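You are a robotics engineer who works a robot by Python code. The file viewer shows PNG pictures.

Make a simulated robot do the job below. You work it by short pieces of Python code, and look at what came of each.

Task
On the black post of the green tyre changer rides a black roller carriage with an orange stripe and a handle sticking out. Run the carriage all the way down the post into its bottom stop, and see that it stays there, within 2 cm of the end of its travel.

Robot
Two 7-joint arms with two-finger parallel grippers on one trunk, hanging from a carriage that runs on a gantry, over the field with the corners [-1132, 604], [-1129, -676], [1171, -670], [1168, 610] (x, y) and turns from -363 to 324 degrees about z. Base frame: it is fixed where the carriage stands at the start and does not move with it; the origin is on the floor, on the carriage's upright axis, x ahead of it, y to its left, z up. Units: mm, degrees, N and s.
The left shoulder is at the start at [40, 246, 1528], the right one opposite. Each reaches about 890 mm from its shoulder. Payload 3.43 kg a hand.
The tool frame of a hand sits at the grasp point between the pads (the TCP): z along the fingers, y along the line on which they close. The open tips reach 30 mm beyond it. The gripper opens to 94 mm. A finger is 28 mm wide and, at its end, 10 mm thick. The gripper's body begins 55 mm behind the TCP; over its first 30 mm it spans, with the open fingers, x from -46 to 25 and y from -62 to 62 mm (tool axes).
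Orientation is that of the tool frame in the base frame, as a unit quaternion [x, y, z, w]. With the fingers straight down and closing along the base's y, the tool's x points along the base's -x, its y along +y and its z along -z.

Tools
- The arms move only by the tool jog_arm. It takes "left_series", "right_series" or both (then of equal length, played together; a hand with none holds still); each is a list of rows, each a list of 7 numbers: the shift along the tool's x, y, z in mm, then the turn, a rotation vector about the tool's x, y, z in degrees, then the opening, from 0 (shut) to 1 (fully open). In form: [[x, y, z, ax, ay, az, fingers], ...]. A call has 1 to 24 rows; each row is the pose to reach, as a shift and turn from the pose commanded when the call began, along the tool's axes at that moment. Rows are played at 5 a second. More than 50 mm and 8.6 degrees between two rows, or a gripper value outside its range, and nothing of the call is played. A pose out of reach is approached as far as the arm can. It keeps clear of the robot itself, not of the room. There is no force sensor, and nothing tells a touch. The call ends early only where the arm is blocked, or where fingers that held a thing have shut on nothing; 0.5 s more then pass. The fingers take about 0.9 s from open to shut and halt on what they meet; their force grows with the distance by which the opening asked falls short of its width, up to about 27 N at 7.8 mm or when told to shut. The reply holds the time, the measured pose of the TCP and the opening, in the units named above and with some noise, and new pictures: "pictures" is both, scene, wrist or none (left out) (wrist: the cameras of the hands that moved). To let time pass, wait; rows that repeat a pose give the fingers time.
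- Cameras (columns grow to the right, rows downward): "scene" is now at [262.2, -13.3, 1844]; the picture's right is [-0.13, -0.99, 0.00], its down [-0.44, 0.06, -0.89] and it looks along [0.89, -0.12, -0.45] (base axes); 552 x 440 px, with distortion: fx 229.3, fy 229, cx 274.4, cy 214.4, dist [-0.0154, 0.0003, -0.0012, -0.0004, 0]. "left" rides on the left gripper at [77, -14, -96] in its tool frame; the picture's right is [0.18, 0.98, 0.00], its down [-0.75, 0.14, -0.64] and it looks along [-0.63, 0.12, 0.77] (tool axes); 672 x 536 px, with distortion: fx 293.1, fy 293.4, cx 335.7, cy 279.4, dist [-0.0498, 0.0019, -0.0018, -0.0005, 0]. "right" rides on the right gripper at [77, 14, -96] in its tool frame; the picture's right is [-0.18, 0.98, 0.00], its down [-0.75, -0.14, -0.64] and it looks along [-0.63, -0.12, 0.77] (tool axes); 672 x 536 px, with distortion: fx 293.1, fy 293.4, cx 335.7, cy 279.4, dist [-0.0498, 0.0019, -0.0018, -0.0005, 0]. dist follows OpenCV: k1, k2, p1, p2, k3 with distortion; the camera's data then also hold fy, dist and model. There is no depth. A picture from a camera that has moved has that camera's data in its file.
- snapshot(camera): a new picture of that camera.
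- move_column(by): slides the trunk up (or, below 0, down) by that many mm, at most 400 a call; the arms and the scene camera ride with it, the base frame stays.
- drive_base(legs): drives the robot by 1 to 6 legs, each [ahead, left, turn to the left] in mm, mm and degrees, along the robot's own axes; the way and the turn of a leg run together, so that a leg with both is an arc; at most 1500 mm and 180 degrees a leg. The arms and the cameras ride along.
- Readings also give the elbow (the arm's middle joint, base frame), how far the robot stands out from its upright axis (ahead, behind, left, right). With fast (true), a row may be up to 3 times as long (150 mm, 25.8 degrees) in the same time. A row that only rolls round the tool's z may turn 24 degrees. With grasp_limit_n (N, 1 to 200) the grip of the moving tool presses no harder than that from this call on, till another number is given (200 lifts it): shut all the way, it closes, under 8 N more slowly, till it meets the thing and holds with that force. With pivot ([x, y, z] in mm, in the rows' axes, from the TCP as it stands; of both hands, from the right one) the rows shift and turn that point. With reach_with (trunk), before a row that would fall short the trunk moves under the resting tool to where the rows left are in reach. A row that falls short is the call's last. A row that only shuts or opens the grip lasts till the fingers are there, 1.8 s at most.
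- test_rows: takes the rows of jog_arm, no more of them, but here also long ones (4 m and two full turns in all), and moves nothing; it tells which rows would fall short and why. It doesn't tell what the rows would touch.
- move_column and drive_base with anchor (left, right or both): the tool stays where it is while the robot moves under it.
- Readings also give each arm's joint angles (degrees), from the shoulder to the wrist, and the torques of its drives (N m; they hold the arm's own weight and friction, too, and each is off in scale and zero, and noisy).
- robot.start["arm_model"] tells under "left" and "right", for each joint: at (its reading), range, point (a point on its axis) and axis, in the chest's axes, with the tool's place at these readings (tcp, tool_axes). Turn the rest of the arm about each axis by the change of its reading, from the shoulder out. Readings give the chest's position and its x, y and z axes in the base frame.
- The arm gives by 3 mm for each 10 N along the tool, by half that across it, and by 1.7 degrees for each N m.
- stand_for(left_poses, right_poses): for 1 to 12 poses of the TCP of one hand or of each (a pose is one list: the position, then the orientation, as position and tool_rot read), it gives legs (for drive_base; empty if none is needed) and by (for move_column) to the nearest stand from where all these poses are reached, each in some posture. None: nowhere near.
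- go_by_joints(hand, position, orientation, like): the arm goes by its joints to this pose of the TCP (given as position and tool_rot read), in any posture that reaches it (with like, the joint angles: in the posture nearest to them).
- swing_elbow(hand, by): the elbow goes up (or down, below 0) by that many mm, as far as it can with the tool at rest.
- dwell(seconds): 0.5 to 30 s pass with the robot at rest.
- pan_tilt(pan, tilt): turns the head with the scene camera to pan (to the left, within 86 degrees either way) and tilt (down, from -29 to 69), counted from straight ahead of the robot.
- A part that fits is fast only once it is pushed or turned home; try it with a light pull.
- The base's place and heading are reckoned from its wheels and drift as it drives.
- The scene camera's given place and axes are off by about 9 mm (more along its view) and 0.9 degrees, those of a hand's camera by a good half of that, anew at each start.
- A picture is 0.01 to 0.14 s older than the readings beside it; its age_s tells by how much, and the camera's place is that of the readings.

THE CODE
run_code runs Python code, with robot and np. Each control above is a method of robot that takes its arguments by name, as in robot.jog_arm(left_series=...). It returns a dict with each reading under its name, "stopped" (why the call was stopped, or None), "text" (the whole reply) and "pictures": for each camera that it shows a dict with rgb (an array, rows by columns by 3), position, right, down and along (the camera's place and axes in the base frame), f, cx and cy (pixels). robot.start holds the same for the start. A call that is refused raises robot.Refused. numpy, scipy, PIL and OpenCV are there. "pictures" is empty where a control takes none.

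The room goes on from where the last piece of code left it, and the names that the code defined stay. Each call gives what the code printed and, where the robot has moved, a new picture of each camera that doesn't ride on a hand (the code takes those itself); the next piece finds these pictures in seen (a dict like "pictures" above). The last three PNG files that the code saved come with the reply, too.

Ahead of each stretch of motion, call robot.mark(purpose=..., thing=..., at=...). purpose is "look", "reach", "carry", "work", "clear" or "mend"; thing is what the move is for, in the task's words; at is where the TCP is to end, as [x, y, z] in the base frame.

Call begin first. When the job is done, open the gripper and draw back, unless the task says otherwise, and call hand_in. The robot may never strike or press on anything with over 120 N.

Request:
begin()

```text
The code runs in /workdir/runs/start0.
time: 0.0
left_position: [390.8, 35.5, 1000.5]
left_tool_rot: [-0.001, 1.0, 0.0, 0.001]
left_opening: 94.1
left_joint angles: [3.1, -0.6, -34.9, 91.8, 14.8, -94.9, 20.2]
left_joint torques: [9.8, -5.27, 0.34, 9.18, 0.0, 0.02, 0.03]
left_elbow: [83.9, 227.1, 1193.0]
right_position: [352.6, -299.6, 1599.5]
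right_tool_rot: [0.0, 1.0, 0.001, 0.0]
right_opening: 93.9
right_joint angles: [-1.2, 146.6, 32.4, 112.7, -82.0, 61.2, 135.8]
right_joint torques: [9.7, 6.22, 4.35, -7.67, 0.05, -0.05, -0.03]
right_elbow: [73.7, -417.9, 1816.8]
trunk travel left (down, up): [-681.0, 100.0]
robot x, y, heading: [0.2, 2.0, -0.2]
stands out: [440.0, 94.0, 314.0, 500.0]
chest position: [0.6, 0.3, 1527.7]
chest axes: [[1.0, 0.0, 0.0], [0.0, 1.0, 0.0], [0.0, 0.0, 1.0]]
head pan, tilt: [-7.4, 26.6]
at 0 s; pictures: scene
```

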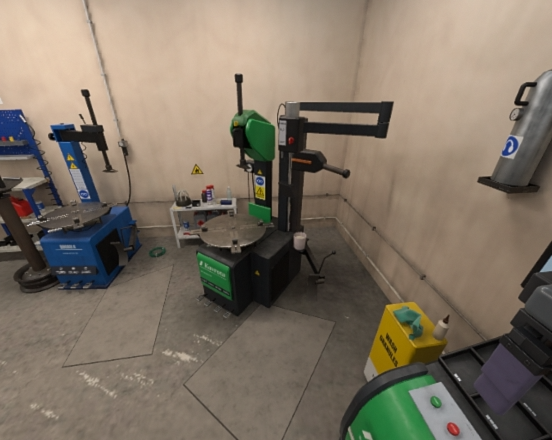

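```python
from PIL import Image
import cv2
s=robot.start
print(s.keys())
print(s['text'])
p=s['pictures']['scene']
print({k:v for k,v in p.items() if k!='rgb'})
im=Image.fromarray(p['rgb'])
im.crop((190,60,410,330)).resize((1100,1350),Image.BICUBIC).save('a.png')
print(s['arm_model'])
for h in ['left','right']:
    r=robot.snapshot(camera=h)
    q=r['pictures'][h]
    print({k:v for k,v in q.items() if k!='rgb'})
    Image.fromarray(q['rgb']).save(h+'.png')
```

```text
dict_keys(['stopped', 'text', 'time', 'left_position', 'left_tool_rot', 'left_opening', 'left_joint angles', 'left_joint torques', 'left_elbow', 'right_position', 'right_tool_rot', 'right_opening', 'right_joint angles', 'right_joint torques', 'right_elbow', 'trunk travel left (down, up)', 'robot x, y, heading', 'stands out', 'chest position', 'chest axes', 'head pan, tilt', 'pictures', 'arm_model'])
time: 0.0
left_position: [390.8, 35.5, 1000.5]
left_tool_rot: [-0.001, 1.0, 0.0, 0.001]
left_opening: 94.1
left_joint angles: [3.1, -0.6, -34.9, 91.8, 14.8, -94.9, 20.2]
left_joint torques: [9.8, -5.27, 0.34, 9.18, 0.0, 0.02, 0.03]
left_elbow: [83.9, 227.1, 1193.0]
right_position: [352.6, -299.6, 1599.5]
right_tool_rot: [0.0, 1.0, 0.001, 0.0]
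right_opening: 93.9
right_joint angles: [-1.2, 146.6, 32.4, 112.7, -82.0, 61.2, 135.8]
right_joint torques: [9.7, 6.22, 4.35, -7.67, 0.05, -0.05, -0.03]
right_elbow: [73.7, -417.9, 1816.8]
trunk travel left (down, up): [-681.0, 100.0]
robot x, y, heading: [0.2, 2.0, -0.2]
stands out: [440.0, 94.0, 314.0, 500.0]
chest position: [0.6, 0.3, 1527.7]
chest axes: [[1.0, 0.0, 0.0], [0.0, 1.0, 0.0], [0.0, 0.0, 1.0]]
head pan, tilt: [-7.4, 26.6]
{'position': array([ 262.2,  -13.3, 1844. ]), 'right': array([-0.1287, -0.9917,  0.    ]), 'down': array([-0.4448,  0.0577, -0.8938]), 'along': array([ 0.8863, -0.115 , -0.4485]), 'f': 229.3, 'cx': 274.4, 'cy': 214.4, 'fy': 229.0, 'dist': array([-0.0154,  0.0003, -0.0012, -0.0004,  0.    ]), 'model': 'radial', 'age_s': 0.052}
{'left': {'at': [3.09, -0.63, -34.94, 91.84, 14.81, -94.91, 20.17], 'range': [[-66.0, 170.0], [-23.0, 147.0], [-147.0, 147.0], [2.0, 144.0], [-84.0, 84.0], [-115.0, 115.0], [-172.0, 172.0]], 'point': [[40.0, 173.2, 0.0], [40.0, 246.2, 0.0], [45.5, 245.1, -101.5], [83.9, 224.5, -336.7], [317.4, 61.7, -344.4], [390.5, 34.9, -337.8], [390.5, 34.9, -392.8]], 'axis': [[0.0, -1.0, 0.0], [0.9985, 0.0, 0.054], [-0.054, 0.011, 0.9985], [-0.5724, -0.8197, -0.0219], [-0.0803, 0.0295, 0.9963], [-0.3448, -0.9387, 0.0], [0.0, 0.0, 1.0]], 'slides': [False, False, False, False, False, False, False], 'tcp': [390.5, 34.9, -527.8], 'tool_axes': [[-1.0, 0.0, 0.0], [0.0, 1.0, 0.0], [0.0, 0.0, -1.0]]}, 'right': {'at': [-1.21, 146.57, 32.37, 112.71, -82.0, 61.25, 135.8], 'range': [[-66.0, 170.0], [-23.0, 147.0], [-147.0, 147.0], [2.0, 144.0], [-84.0, 84.0], [-115.0, 115.0], [-172.0, 172.0]], 'point': [[40.0, -173.2, 0.0], [40.0, -246.2, 0.0], [41.8, -302.2, 84.8], [72.6, -418.9, 291.4], [303.5, -252.5, 300.0], [352.6, -300.3, 262.3], [352.7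, -300.2, 207.3]], 'axis': [[0.0, -1.0, 0.0], [-0.9998, 0.0, 0.0211], [0.0176, -0.551, 0.8343], [-0.5255, 0.7048, 0.4765], [0.3446, -0.3358, 0.8766], [0.6972, 0.7169, 0.0005], [0.0003, 0.0005, -1.0]], 'slides': [False, False, False, False, False, False, False], 'tcp': [352.7, -300.2, 72.3], 'tool_axes': [[-1.0, -0.0001, -0.0003], [-0.0001, 1.0, 0.0005], [0.0003, 0.0005, -1.0]]}}
{'position': array([ 314.1,   20. , 1095.9]), 'right': array([-1.850e-01,  9.827e-01,  9.000e-04]), 'down': array([0.7537, 0.1412, 0.6419]), 'along': array([ 0.6307,  0.1194, -0.7668]), 'f': 293.1, 'cx': 335.7, 'cy': 279.4, 'fy': 293.4, 'dist': array([-0.0498,  0.0019, -0.0018, -0.0005,  0.    ]), 'model': 'radial', 'age_s': 0.052}
{'position': array([ 275.1, -285.7, 1697.3]), 'right': array([0.1843, 0.9828, 0.0013]), 'down': array([ 0.7531, -0.1421,  0.6423]), 'along': array([ 0.6315, -0.1174, -0.7664]), 'f': 293.1, 'cx': 335.7, 'cy': 279.4, 'fy': 293.4, 'dist': array([-0.0498,  0.0019, -0.0018, -0.0005,  0.    ]), 'model': 'radial', 'age_s': 0.05}
at 0 s; pictures: a.png, left.png, right.png
```

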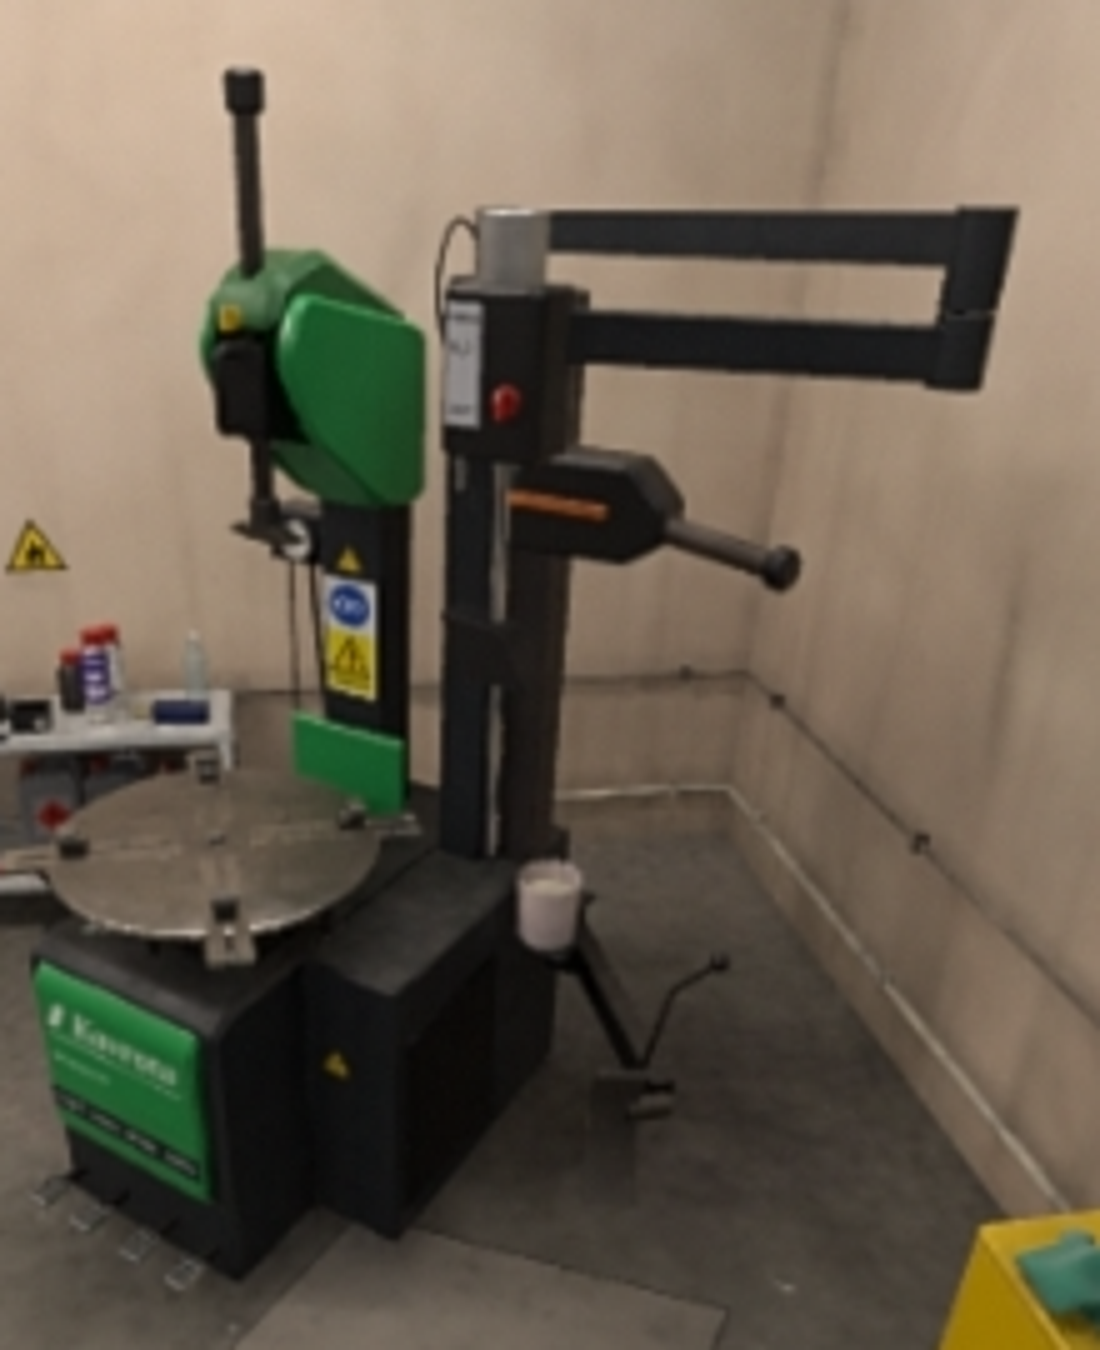

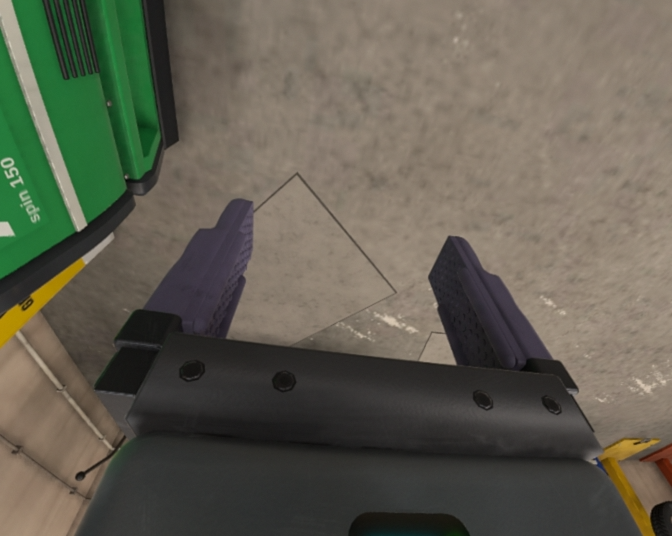

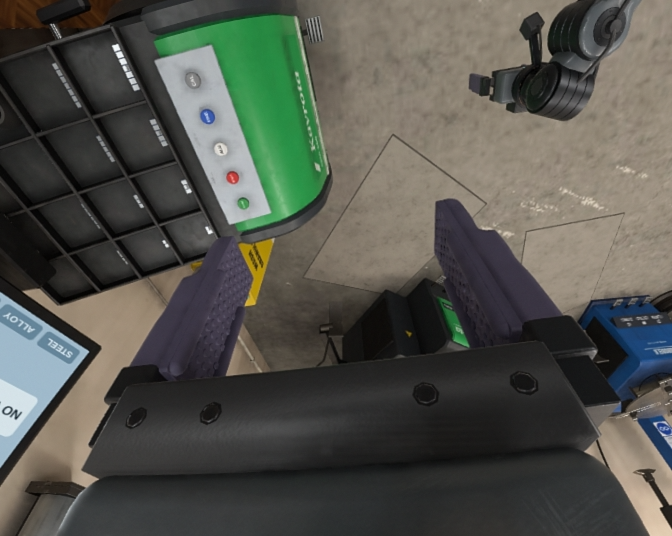

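```python
def ray(p,u,v):
    K=np.array([[p['f'],0,p['cx']],[0,p.get('fy',p['f']),p['cy']],[0,0,1]])
    x,y=cv2.undistortPoints(np.array([[[u,v]]],float),K,np.array(p['dist'],float))[0,0]
    d=x*np.array(p['right'])+y*np.array(p['down'])+np.array(p['along'])
    return np.array(p['position'],float),d/np.linalg.norm(d)
def onz(p,u,v,z=0):
    o,d=ray(p,u,v); return o+d*(z-o[2])/d[2]
def proj(p,X):
    X=np.atleast_2d(np.array(X,float))-p['position']
    c=np.stack([X@p['right'],X@p['down'],X@p['along']],1)
    K=np.array([[p['f'],0,p['cx']],[0,p.get('fy',p['f']),p['cy']],[0,0,1]])
    return cv2.projectPoints(c,np.zeros(3),np.zeros(3),K,np.array(p['dist'],float))[0][:,0]
def tri(obs):
    A=np.zeros((3,3));b=np.zeros(3)
    for p,u,v in obs:
        o,d=ray(p,u,v);M=np.eye(3)-np.outer(d,d);A+=M;b+=M@o
    X=np.linalg.solve(A,b)
    return X,[np.round(proj(p,X)[0]-[u,v],1) for p,u,v in obs]
np.set_printoptions(precision=1,suppress=True)
P0=s['pictures']['scene']
c=lambda x,y:(190+x/5-.5,60+y/5-.5)
for n,uv in dict(front=c(238,1280),side=c(398,1238),back=c(553,1055),left=c(75,1175),corner=c(730,795),wall=c(1060,1230),yel=(365,375),yel2=(380,385)).items():
    print(n,onz(P0,*uv))
for n,uv in dict(knob=c(780,568),root=c(672,530),stripe=c(605,512),stripeL=c(512,497),post=c(520,860)).items():
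    o,d=ray(P0,*uv); print(n,[o+d*(x-o[0])/d[0] for x in (1500,1800,2100,2400)])
for uv in [(345,420),(420,365),(380,375),(445,358),(500,340)]:
    print(uv,onz(P0,*uv,950))
Image.fromarray(P0['rgb']).resize((1656,1320),Image.BICUBIC).save('a.png')
```

```text
front [1811.4  145.     0. ]
side [1871.6 -169.2    0. ]
back [2367.7 -599.2    0. ]
left [2122.6  491.3    0. ]
corner [ 3611.8 -1516.      0. ]
wall [ 1713.2 -1489.3     0. ]
yel [1144.7 -814.5    0. ]
yel2 [1064.8 -890.3    0. ]
knob [array([1500. , -592.4, 1460.4]), array([1800. , -732.8, 1367.4]), array([2100. , -873.1, 1274.5]), array([ 2400. , -1013.5,  1181.5])]
root [array([1500. , -456.8, 1509.7]), array([1800. , -564.3, 1428.7]), array([2100. , -671.8, 1347.6]), array([2400. , -779.3, 1266.6])]
stripe [array([1500. , -377.1, 1532.6]), array([1800. , -465.3, 1457.2]), array([2100. , -553.4, 1381.7]), array([2400. , -641.6, 1306.2])]
stripeL [array([1500. , -270.8, 1552.4]), array([1800. , -333.2, 1481.8]), array([2100. , -395.6, 1411.1]), array([2400. , -458. , 1340.4])]
post [array([1500. , -297.4, 1086.8]), array([1800. , -366.3,  903.3]), array([2100. , -435.1,  719.8]), array([2400. , -504. ,  536.2])]
(345, 420) [ 572.6 -276.9  950. ]
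(420, 365) [ 694.3 -625.2  950. ]
(380, 375) [ 682.4 -456.   950. ]
(445, 358) [ 704.6 -740.2  950. ]
(500, 340) [  738.3 -1029.1   950. ]
at 0 s; pictures: a.png
```

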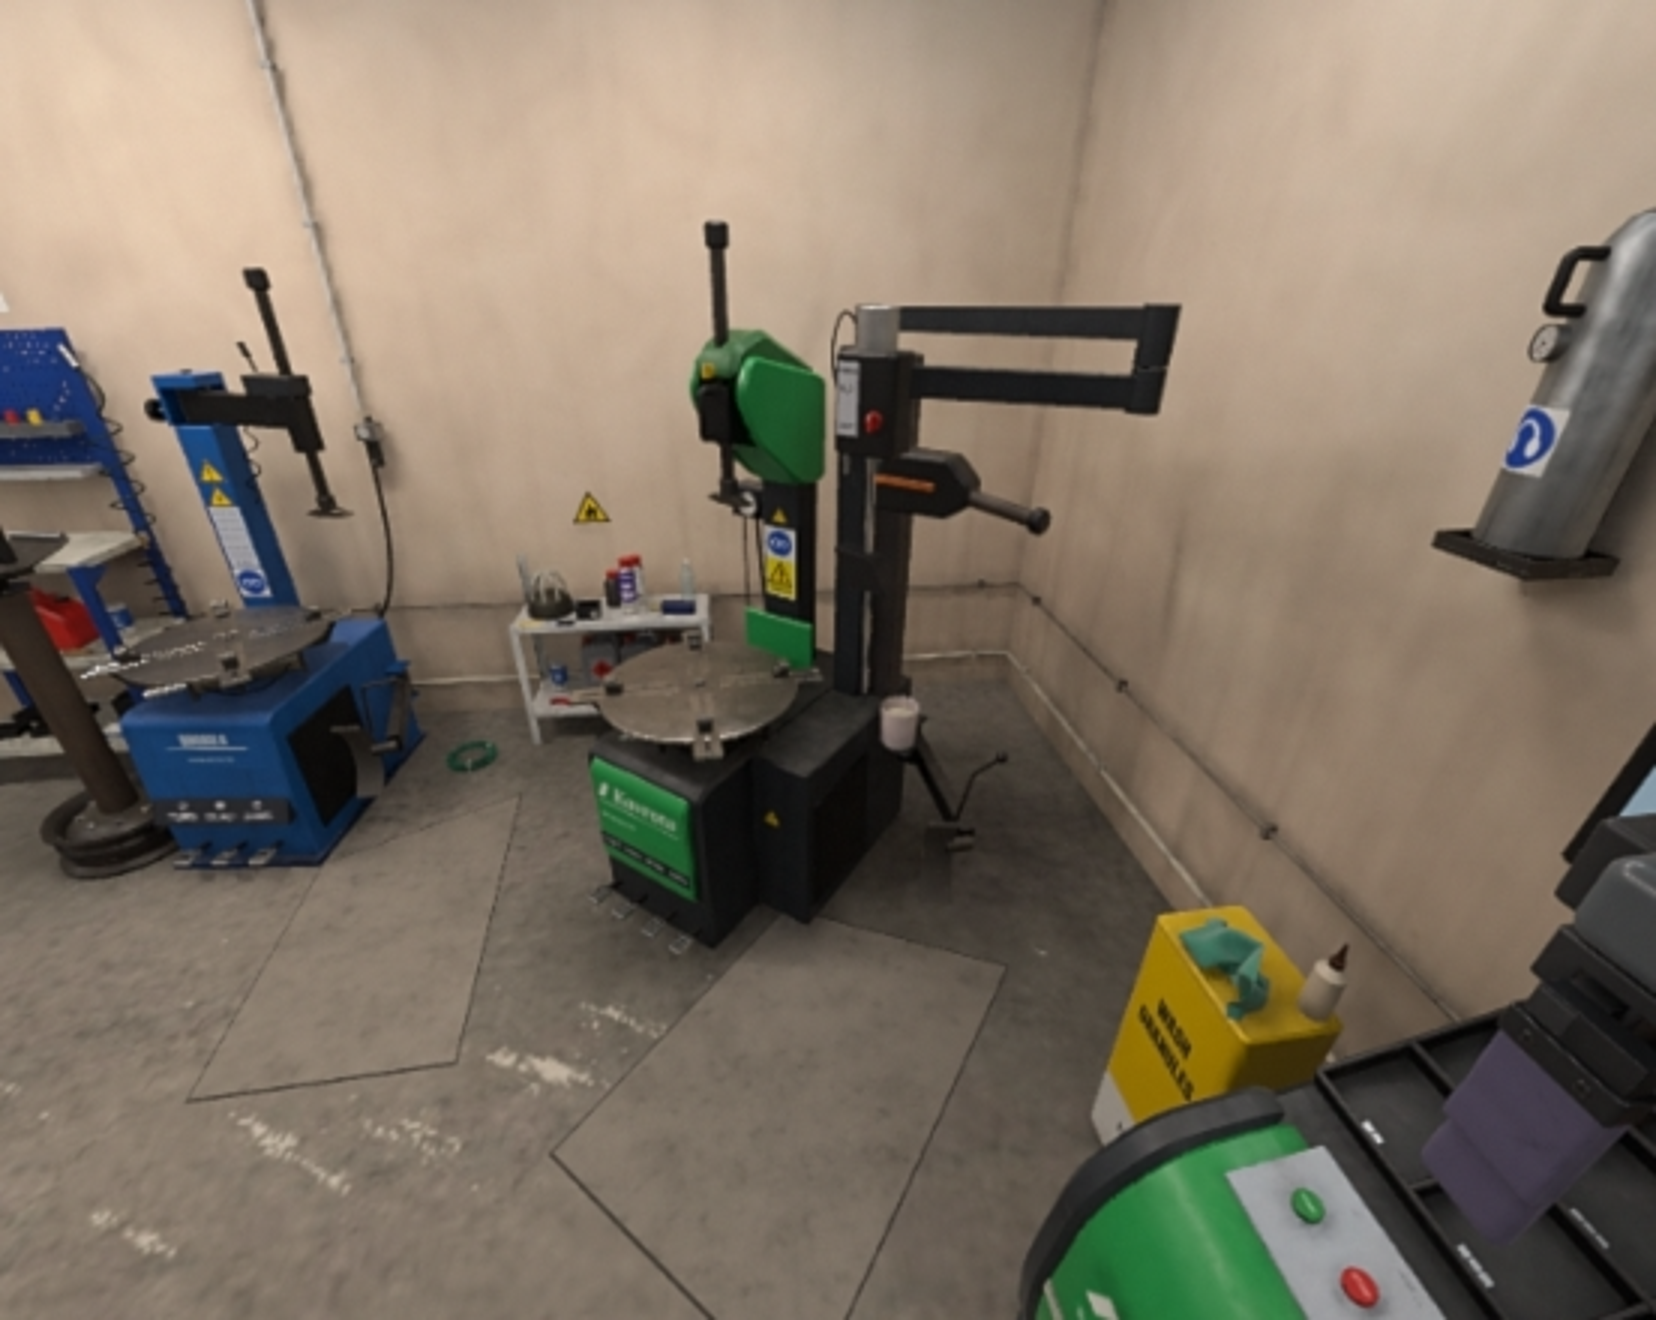

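```python
R0=robot.snapshot(camera='right')['pictures']['right']
L0=robot.snapshot(camera='left')['pictures']['left']
print('green btn',tri([(P0,1307/3,1205/3),(R0,243,203)]))
print('red btn',tri([(P0,1360/3,1287/3),(R0,232,177)]))
print('monitor corner',tri([(P0,1565/3,857/3),(R0,101,348)]))
print('tray corner',tri([(P0,1318/3,1072/3),(R0,205,258)]))
print('floor corner',tri([(P0,552/3,1154/3),(R0,393,134),(L0,297,173)]))
print('floor corner',tri([(P0,1005/3,965/3),(R0,304,275)]))
print('base corner',tri([(P0,808/3,921/3),(R0,386,291)]))
print(onz(R0,330,175,900),onz(R0,300,20,900),onz(R0,325,30,700))
```

```text
green btn (array([ 583.6, -608.3,  930.5]), [array([0.1, 0.2]), array([0. , 0.2])])
red btn (array([ 508.5, -610. ,  928.7]), [array([0.2, 0.5]), array([0.1, 0.4])])
monitor corner (array([ 748.3, -975.6, 1256.2]), [array([ 1.1, -1. ]), array([ 1.7, -1.6])])
tray corner (array([ 840.9, -918.3,  728.5]), [array([ 1.2, -4.5]), array([ 2.4, -5. ])])
floor corner (array([ 258.4,  -64.7, 1623.9]), [array([199.4, 243.4]), array([ 96232.9, -40989.6]), array([ 85. , -76.1])])
floor corner (array([1748.6, -829. , -188.8]), [array([-0. ,  1.3]), array([-0.1,  1.4])])
base corner (array([1929.1, -176.7,  -67.7]), [array([-0. ,  0.2]), array([-0. ,  0.2])])
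[ 562.3 -354.4  900. ] [ 226.5 -351.   900. ] [ 247.3 -307.7  700. ]
at 0 s; pictures: none, as the robot has not moved
```

```python
robot.mark(purpose='reach',thing='roller carriage handle',at=[1440,-290,1000])
r=robot.drive_base(legs=[[1050,-320,0]])
print(r['text'])
P1=r['pictures']['scene']
print({k:v for k,v in P1.items() if k!='rgb'})
Image.fromarray(P1['rgb']).resize((1656,1320),Image.BICUBIC).save('a.png')
```

```text
time: 5.5
left_position: [1444.7, -289.5, 1000.2]
left_tool_rot: [0.003, 1.0, 0.0, -0.001]
left_opening: 94.1
left_joint angles: [3.1, -0.6, -34.9, 91.8, 14.8, -94.9, 20.2]
left_joint torques: [9.52, -5.42, 0.15, 9.21, 0.01, 0.0, 0.05]
left_elbow: [1138.2, -99.1, 1189.9]
right_position: [1403.5, -623.9, 1600.9]
right_tool_rot: [0.003, 1.0, 0.0, -0.001]
right_opening: 93.9
right_joint angles: [-1.2, 146.6, 32.4, 112.7, -82.0, 61.3, 135.8]
right_joint torques: [9.81, 6.11, 4.37, -7.54, 0.01, -0.01, -0.05]
right_elbow: [1123.5, -740.6, 1817.5]
trunk travel left (down, up): [-681.0, 100.0]
robot x, y, heading: [1048.9, -321.9, 0.0]
stands out: [441.0, 94.0, 314.0, 500.0]
chest position: [1054.0, -322.2, 1528.6]
chest axes: [[1.0, -0.0047, 0.0005], [0.0047, 1.0, -0.0004], [-0.0005, 0.0004, 1.0]]
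head pan, tilt: [-7.4, 26.6]
{'position': array([1315.6, -336.6, 1844.1]), 'right': array([-0.1, -1. ,  0. ]), 'down': array([-0.4,  0.1, -0.9]), 'along': array([ 0.9, -0.1, -0.4]), 'f': 229.3, 'cx': 274.4, 'cy': 214.4, 'fy': 229.0, 'dist': array([-0.,  0., -0., -0.,  0.]), 'model': 'radial', 'age_s': 0.033}
at 5 s; pictures: scene, a.png
```

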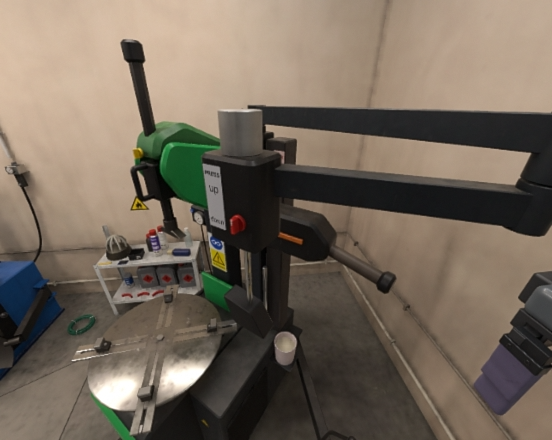

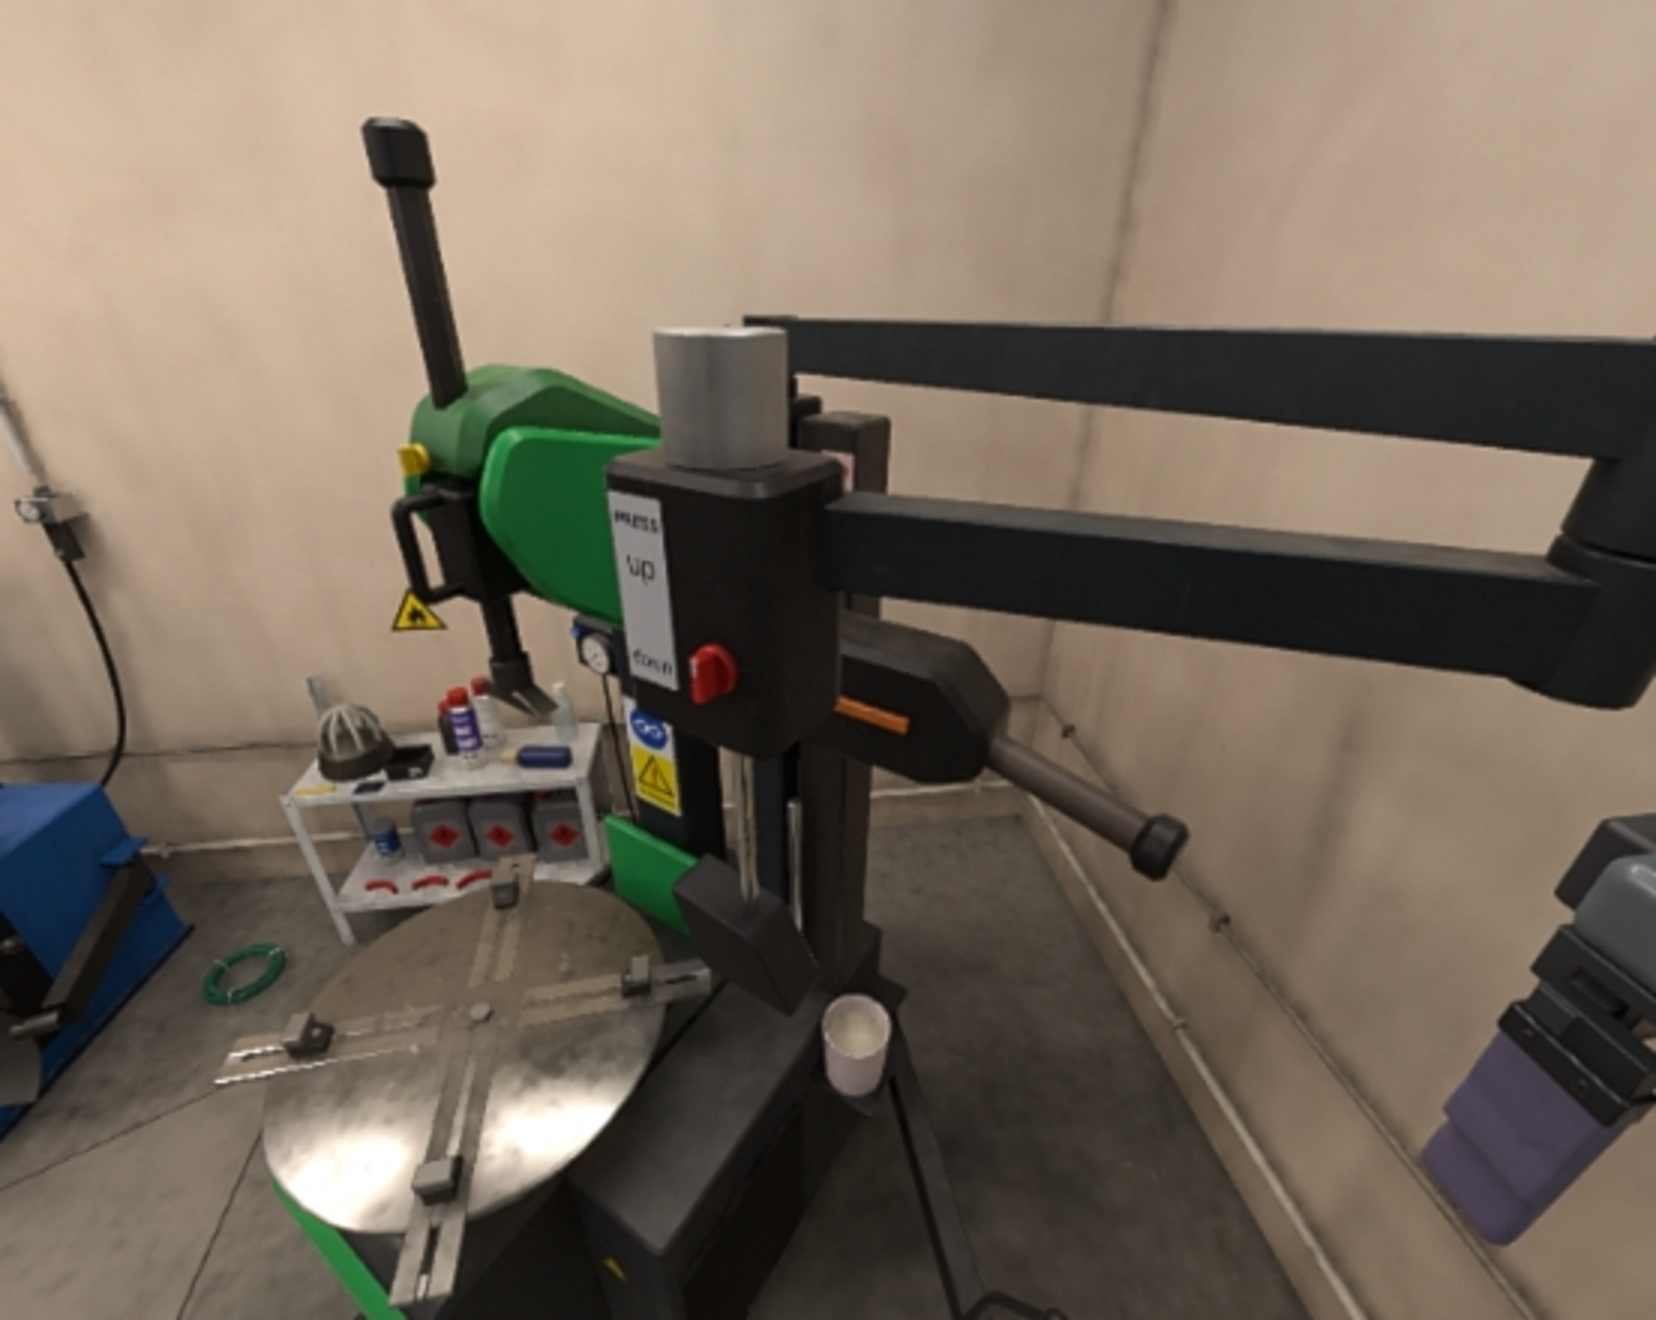

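```python
def crop(p,box,k,name,g=1.0):
    a=(255*(p['rgb']/255.)**g).astype(np.uint8)
    Image.fromarray(a).crop(box).resize(((box[2]-box[0])*k,(box[3]-box[1])*k),Image.BICUBIC).save(name)
d=lambda x,y:(x/3-.5,y/3-.5)
for n,(a,b) in dict(knob=((780,568),(1159,846)),root=((670,530),(995,752)),stripe=((605,513),(907,726)),red=((505,402),(712,674)),cup=((550,878),(857,1025)),elbow=((955,388),(1590,700)),hex=((243,70),(395,120)),table=((218,840),(480,1013)),greytop=((513,210),(720,331)),block=((500,690),(793,1015)),lever=((720,963),(1055,1315))).items():
    print(n,tri([(P0,*c(*a)),(P1,*d(*b))]))
crop(P1,(200,170,420,400),6,'a.png',0.55)
crop(P0,(260,120,370,300),8,'b.png',0.55)
R1=robot.snapshot(camera='right')['pictures']['right']
L1=robot.snapshot(camera='left')['pictures']['left']
Image.fromarray(np.hstack([L1['rgb'],R1['rgb']])).save('c.png')
```

```text
knob (array([1766.5, -718.6, 1378.4]), [array([ 0.2, -0.1]), array([-0.5,  0.1])])
root (array([1907.1, -602.5, 1400.1]), [array([ 0.4, -0.1]), array([-0.8,  0.1])])
stripe (array([1943.6, -510.8, 1419.2]), [array([0.4, 0. ]), array([-0.9, -0.1])])
red (array([1741.7, -311.5, 1613.6]), [array([0.5, 0.4]), array([-1.7, -1. ])])
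cup (array([2097. , -498.1,  675.8]), [array([0.3, 0. ]), array([-0.6, -0.1])])
elbow (array([1585.1, -818.3, 1644.2]), [array([-0.3,  0.4]), array([ 1.6, -1.2])])
hex (array([2269.5,   -1.6, 2020. ]), [array([-0., -0.]), array([-0.,  0.])])
table (array([2115.9,  127.7,  796.6]), [array([-0.1, -0. ]), array([0.1, 0.1])])
greytop (array([1853.1, -333.8, 1829.5]), [array([0.1, 0.8]), array([-0.4, -2.3])])
block (array([1769.5, -342.5, 1205.3]), [array([3.2, 0.5]), array([-7.6, -1.5])])
lever (array([1625.6, -646.5,  801.6]), [array([0.1, 0. ]), array([-0.2, -0. ])])
at 5 s; pictures: a.png, b.png, c.png
```

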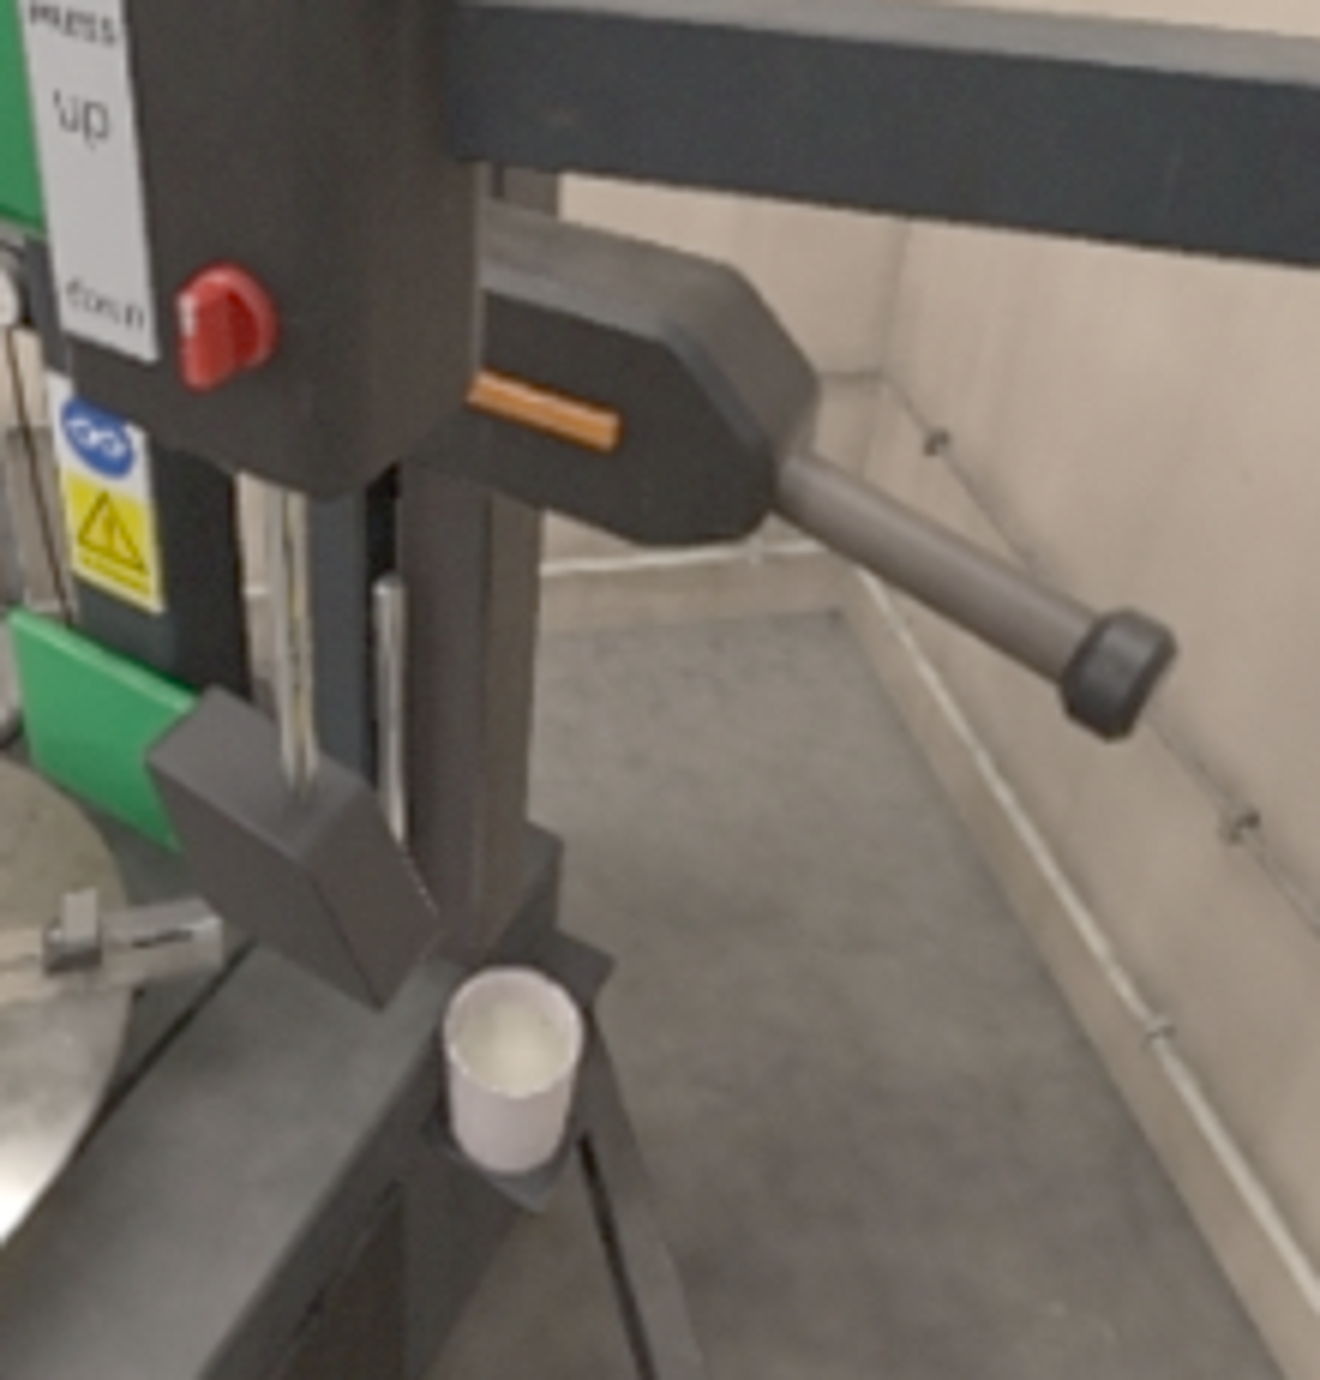

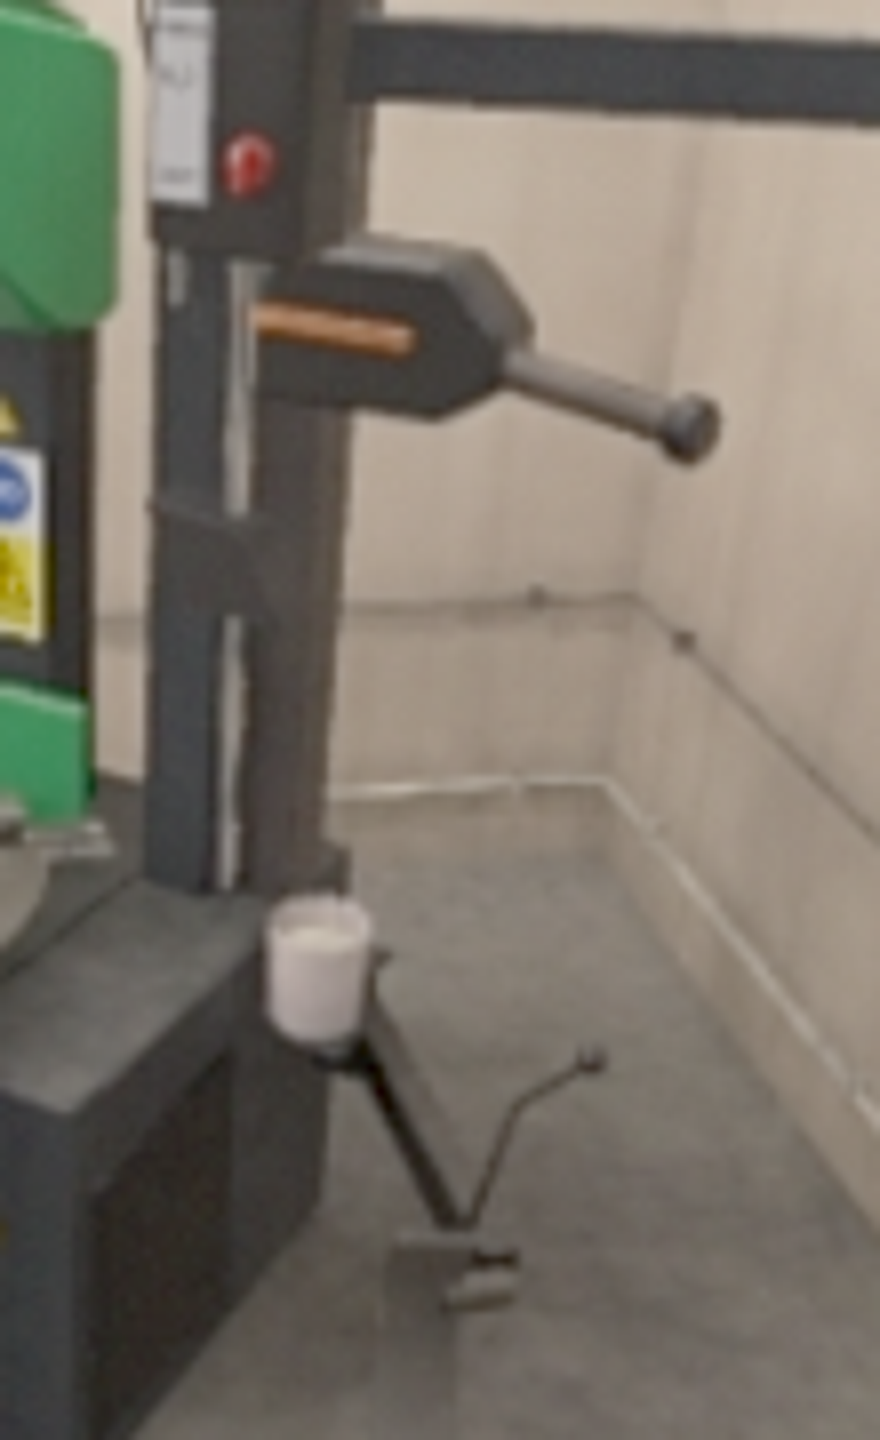

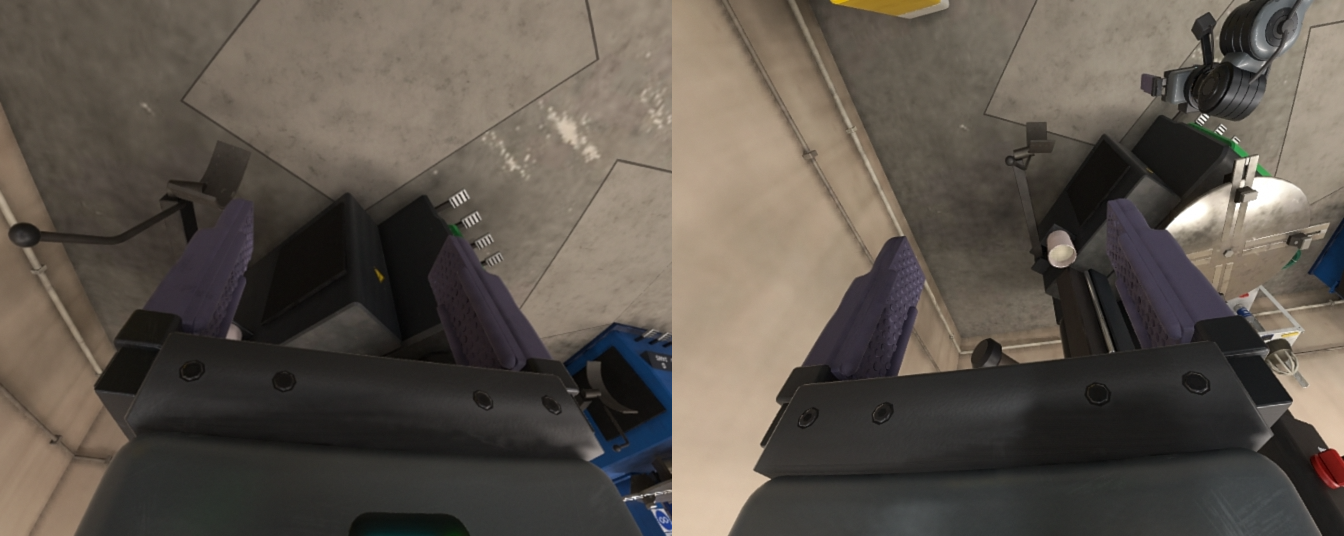

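```python
e=lambda x,y:(200+x/6-.5,170+y/6-.5)
f0=lambda x,y:(260+x/8-.5,120+y/8-.5)
print('knob',tri([(P0,*f0(689,428)),(P1,*e(1118,674)),(R1,315,353)]))
print('knob',tri([(P1,*e(1118,674)),(R1,315,353)]))
print('lever',tri([(P0,*f0(592,1058)),(L1,24,235),(R1,339,160),(P1,*d(1055,1315))]))
print('cup',tri([(P0,*f0(320,915)),(R1,390,254),(P1,*e(514,1030))]))
print('red',tri([(P0,*f0(249,165)),(R1,657,468),(P1,*e(226,325))]))
print('blocktop',tri([(P0,*f0(237,517)),(P1,*e(300,790))]))
print('blockleft',tri([(P0,*f0(150,510)),(P1,*e(148,760))]))
print('headbottom',tri([(P0,*f0(295,262)),(P1,*e(335,500))]))
print('carr top corner',tri([(P0,*f0(480,250)),(P1,*e(730,268))]))
print('carr bot corner',tri([(P0,*f0(435,420)),(P1,*e(655,545))]))
print('root',tri([(P0,*f0(508,368)),(P1,*e(785,482))]))
print('post foot',tri([(P0,*f0(350,850)),(P1,*e(562,835))]))
print('base corner',tri([(P0,*c(398,1238)),(L1,347,193),(R1,432,133)]))
print('base top corner',tri([(P0,*f0(68,1112)),(P1,*d(658,1250)),(L1,355,302)]))
for nm,(p,f,a,b) in dict(p0=(P0,f0,(520,372),(660,418)),p1=(P1,e,(810,497),(1070,648))).items():
    print(nm,np.cross(ray(p,*f(*a))[1],ray(p,*f(*b))[1])*1000)
for z in (1640,1660,1680): print(onz(P1,*d(840,592),z),onz(P1,*d(1510,680),z),onz(P1,*d(1590,708),z))
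crop(R1,(280,200,480,380),6,'a.png',0.55)
```

```text
knob (array([1769.4, -725.5, 1372.6]), [array([0.7, 0.6]), array([0.7, 0.4]), array([3.6, 3.1])])
knob (array([1787.4, -738.3, 1353.4]), [array([-0.2,  0.6]), array([-0.3,  0.9])])
lever (array([1615.2, -647. ,  806.9]), [array([0.7, 0.6]), array([1.8, 5.3]), array([2. , 2.1]), array([1.4, 3.2])])
cup (array([2081.9, -502.3,  688.2]), [array([1.2, 1. ]), array([3.7, 3. ]), array([0.7, 0.9])])
red (array([1754.3, -313.4, 1606.7]), [array([0.3, 0.9]), array([2.8, 4.3]), array([-0.7, -0.5])])
blocktop (array([1830.8, -327.1, 1290.2]), [array([0.2, 0.1]), array([-0.6, -0.2])])
blockleft (array([1860.5, -249.9, 1290.5]), [array([0.1, 0. ]), array([-0.2, -0.1])])
headbottom (array([1736.8, -349.3, 1538.4]), [array([0.2, 0.1]), array([-0.5, -0.2])])
carr top corner (array([1989.2, -587.3, 1493.5]), [array([ 0.2, -0. ]), array([-0.4,  0. ])])
carr bot corner (array([1935.1, -539. , 1343.8]), [array([ 0.2, -0. ]), array([-0.4, -0. ])])
root (array([1910.2, -600.2, 1399.5]), [array([ 0.4, -0.1]), array([-1. ,  0.1])])
post foot (array([2335.5, -594.7,  638.7]), [array([0.2, 0. ]), array([-0.3, -0. ])])
base corner (array([1801.8, -177.7,   66.8]), [array([1.6, 0.8]), array([1.4, 0.2]), array([2. , 1.4])])
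base top corner (array([1825.1, -167.6,  626.2]), [array([0.7, 1. ]), array([ 1. , -0.5]), array([3.9, 4. ])])
p0 [-10.5  24.2 -70.6]
p1 [ -60.8  102.8 -143. ]
[1808.8 -415.1 1640. ] [1615. -798. 1640.] [1580.4 -811.2 1640. ]
[1760.5 -407.4 1660. ] [1585.7 -752.8 1660. ] [1554.5 -764.7 1660. ]
[1712.1 -399.7 1680. ] [1556.3 -707.6 1680. ] [1528.5 -718.2 1680. ]
at 5 s; pictures: a.png
```

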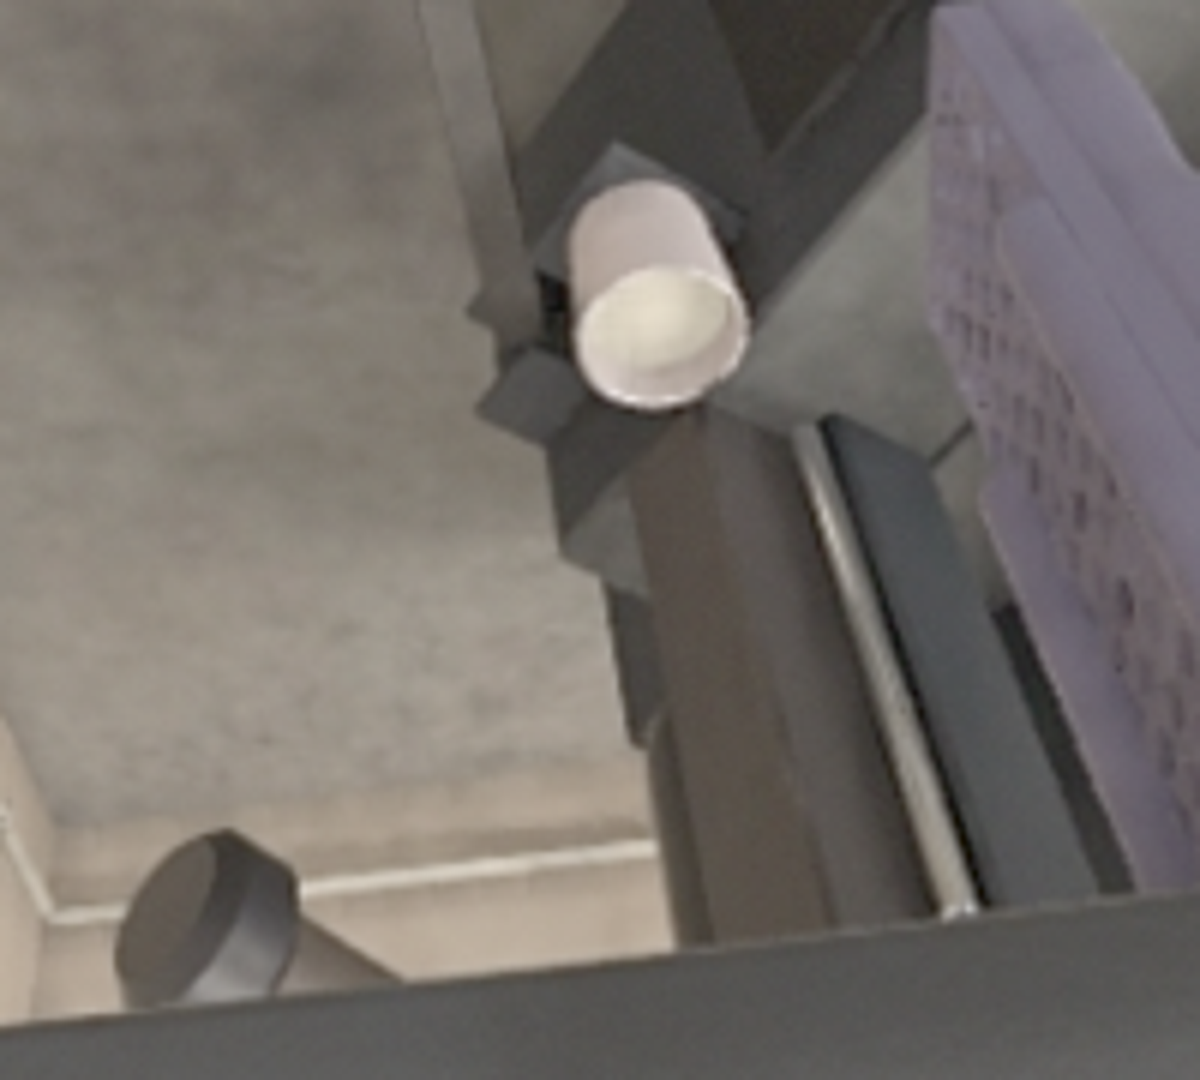

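```python
from scipy.spatial.transform import Rotation as Rot
from scipy.optimize import least_squares
AM=s['arm_model']
def fk(h,q):
    m=AM[h];R=np.eye(3);t=np.zeros(3);pts=[];axs=[]
    for i in range(7):
        p=np.array(m['point'][i]);a=np.array(m['axis'][i]);a=a/np.linalg.norm(a)
        pts.append(R@p+t);axs.append(R@a)
        Ri=Rot.from_rotvec(a*np.radians(q[i]-m['at'][i])).as_matrix()
        t=t+R@(p-Ri@p);R=R@Ri
    return R@np.array(m['tcp'])+t,R@np.array(m['tool_axes']).T,np.array(pts),np.array(axs)
def toolR(head,pitch):
    h,p=np.radians([head,pitch])
    z=np.array([np.cos(h)*np.cos(p),np.sin(h)*np.cos(p),-np.sin(p)])
    x=np.array([np.sin(h),-np.cos(h),0])
    return np.stack([x,np.cross(z,x),z],1)
def ik(h,P,R,chest,head,q0):
    C=Rot.from_euler('z',head,degrees=True).as_matrix()
    Pl=C.T@(P-chest);Rl=C.T@R;rg=np.array(AM[h]['range'])
    def f(q):
        p,r,_,_=fk(h,q)
        return np.r_[p-Pl,300*Rot.from_matrix(r@Rl.T).as_rotvec(),0.02*(q-q0)]
    o=least_squares(f,np.clip(q0,rg[:,0]+1,rg[:,1]-1),bounds=(rg[:,0],rg[:,1]))
    pts=fk(h,o.x)[2]@C.T+chest
    return o.x,np.linalg.norm(o.fun[:6]),pts
G=np.array([1835,-675,1378.]);RG=toolR(-42,15)
qq=list(Rot.from_matrix(RG).as_quat())
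print(robot.stand_for(left_poses=[list(G-[0,0,dz])+qq for dz in (0,250,500)])['text'])
for chest,hd in (([1155,-450,1330],-30),([1155,-520,1330],-35)):
    q=np.array(AM['left']['at'])
    for P in [G-130*RG[:,2]]+[G-[0,0,dz] for dz in (0,150,300,450,550,650)]:
        q,er,pts=ik('left',P,RG,np.array(chest),hd,q)
        print(P,q,round(er,1),'elbow',pts[3],'w',pts[4],pts[5])
for z in (1290,1230,1180): print(z,onz(P1,*e(440,930),z),onz(P1,*e(380,1008),z),onz(P1,*e(360,775),z),onz(P1,*e(295,858),z))
```

```text
legs: [[118.8, -232.2, 0.0], [0.0, 0.0, -15.0]]
by: -300.0
[1741.7 -591.  1411.6] [ 47.4  -2.  -13.3 123.   38.2 -95.8  59.8] 0.0 elbow [1537.  -408.1 1123.6] w [1571.8 -490.7 1393.9] [1605.3 -468.2 1460.8]
[1835. -675. 1378.] [ 49.7 -20.1   2.6 100.   21.  -74.1  55.8] 0.0 elbow [1483.2 -488.2 1147.9] w [1643.  -559.  1372.7] [1698.6 -552.2 1427.2]
[1835. -675. 1228.] [ 30.8 -23.    8.5 102.1  -1.1 -58.9  65.8] 0.0 elbow [1410.8 -461.4 1076.4] w [1639.5 -535.9 1228.7] [1698.6 -552.2 1277.2]
[1835. -675. 1078.] [ 19.9 -22.8  14.1  93.  -12.1 -39.7  67.8] 0.0 elbow [1368.3 -432.2 1043.8] w [1633.9 -519.4 1098.2] [1698.6 -552.2 1127.2]
[1835. -675.  928.] [ 17.7 -18.1  18.   72.1 -16.9 -17.8  66.4] 0.0 elbow [1374.9 -403.9 1029.6] w [1634.6 -507.4  975.4] [1698.6 -552.2  977.2]
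[1835. -675.  828.] [ 23.3 -12.   19.   46.7 -18.4   0.8  64.4] 0.0 elbow [1420.3 -388.9 1035.5] w [1643.  -501.5  898.4] [1698.6 -552.2  877.2]
[1835. -675.  728.] [ 36.3  -3.8 -13.7  10.2  -0.1  26.6  95.2] 31.5 elbow [1492.3 -394.7 1076. ] w [1639.3 -506.3  859.2] [1683.7 -541.7  805.5]
[1741.7 -591.  1411.6] [  45.2    3.6    0.1  133.5   36.5 -106.8   54.5] 0.0 elbow [1555.8 -474.3 1114.1] w [1580.6 -504.4 1396.1] [1605.3 -468.2 1460.8]
[1835. -675. 1378.] [ 48.4 -16.   11.2 112.7  27.9 -84.7  43.2] 0.0 elbow [1495.9 -565.1 1135.6] w [1645.1 -580.4 1377.6] [1698.6 -552.2 1427.2]
[1835. -675. 1228.] [ 29.9 -23.   27.2 114.4 -26.2 -66.9  77.3] 0.0 elbow [1410.  -543.5 1068.7] w [1652.5 -532.  1217.4] [1698.6 -552.2 1277.2]
[1835. -675. 1078.] [ 17.2 -23.   30.8 105.  -29.6 -45.7  73.9] 0.0 elbow [1359.6 -506.4 1034.1] w [1638.7 -519.2 1089.5] [1698.6 -552.2 1127.2]
[1835. -675.  928.] [ 13.1 -19.3  34.7  84.8 -30.5 -24.3  66.8] 0.0 elbow [1355.4 -476.1 1018.7] w [1633.3 -510.5  967.1] [1698.6 -552.2  977.2]
[1835. -675.  828.] [ 15.2 -13.   36.1  63.  -30.7  -8.4  61.4] 0.0 elbow [1387.6 -453.5 1014.2] w [1637.5 -504.6  887.6] [1698.6 -552.2  877.2]
[1835. -675.  728.] [ 28.4   3.7  11.4  17.1 -19.5  26.5  73.8] 0.1 elbow [1498.7 -426.3 1047.7] w [1661.3 -505.6  827.7] [1698.6 -552.2  777.3]
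1290 [1738.8 -389.4 1290. ] [1703.6 -358.6 1290. ] [1835.9 -360.  1290. ] [1787.9 -324.8 1290. ]
1230 [1784.6 -395.2 1230. ] [1745.6 -361.  1230. ] [1892.2 -362.6 1230. ] [1839.  -323.5 1230. ]
1180 [1822.8 -399.9 1180. ] [1780.6 -363.  1180. ] [1939.1 -364.7 1180. ] [1881.7 -322.4 1180. ]
at 5 s; pictures: scene
```

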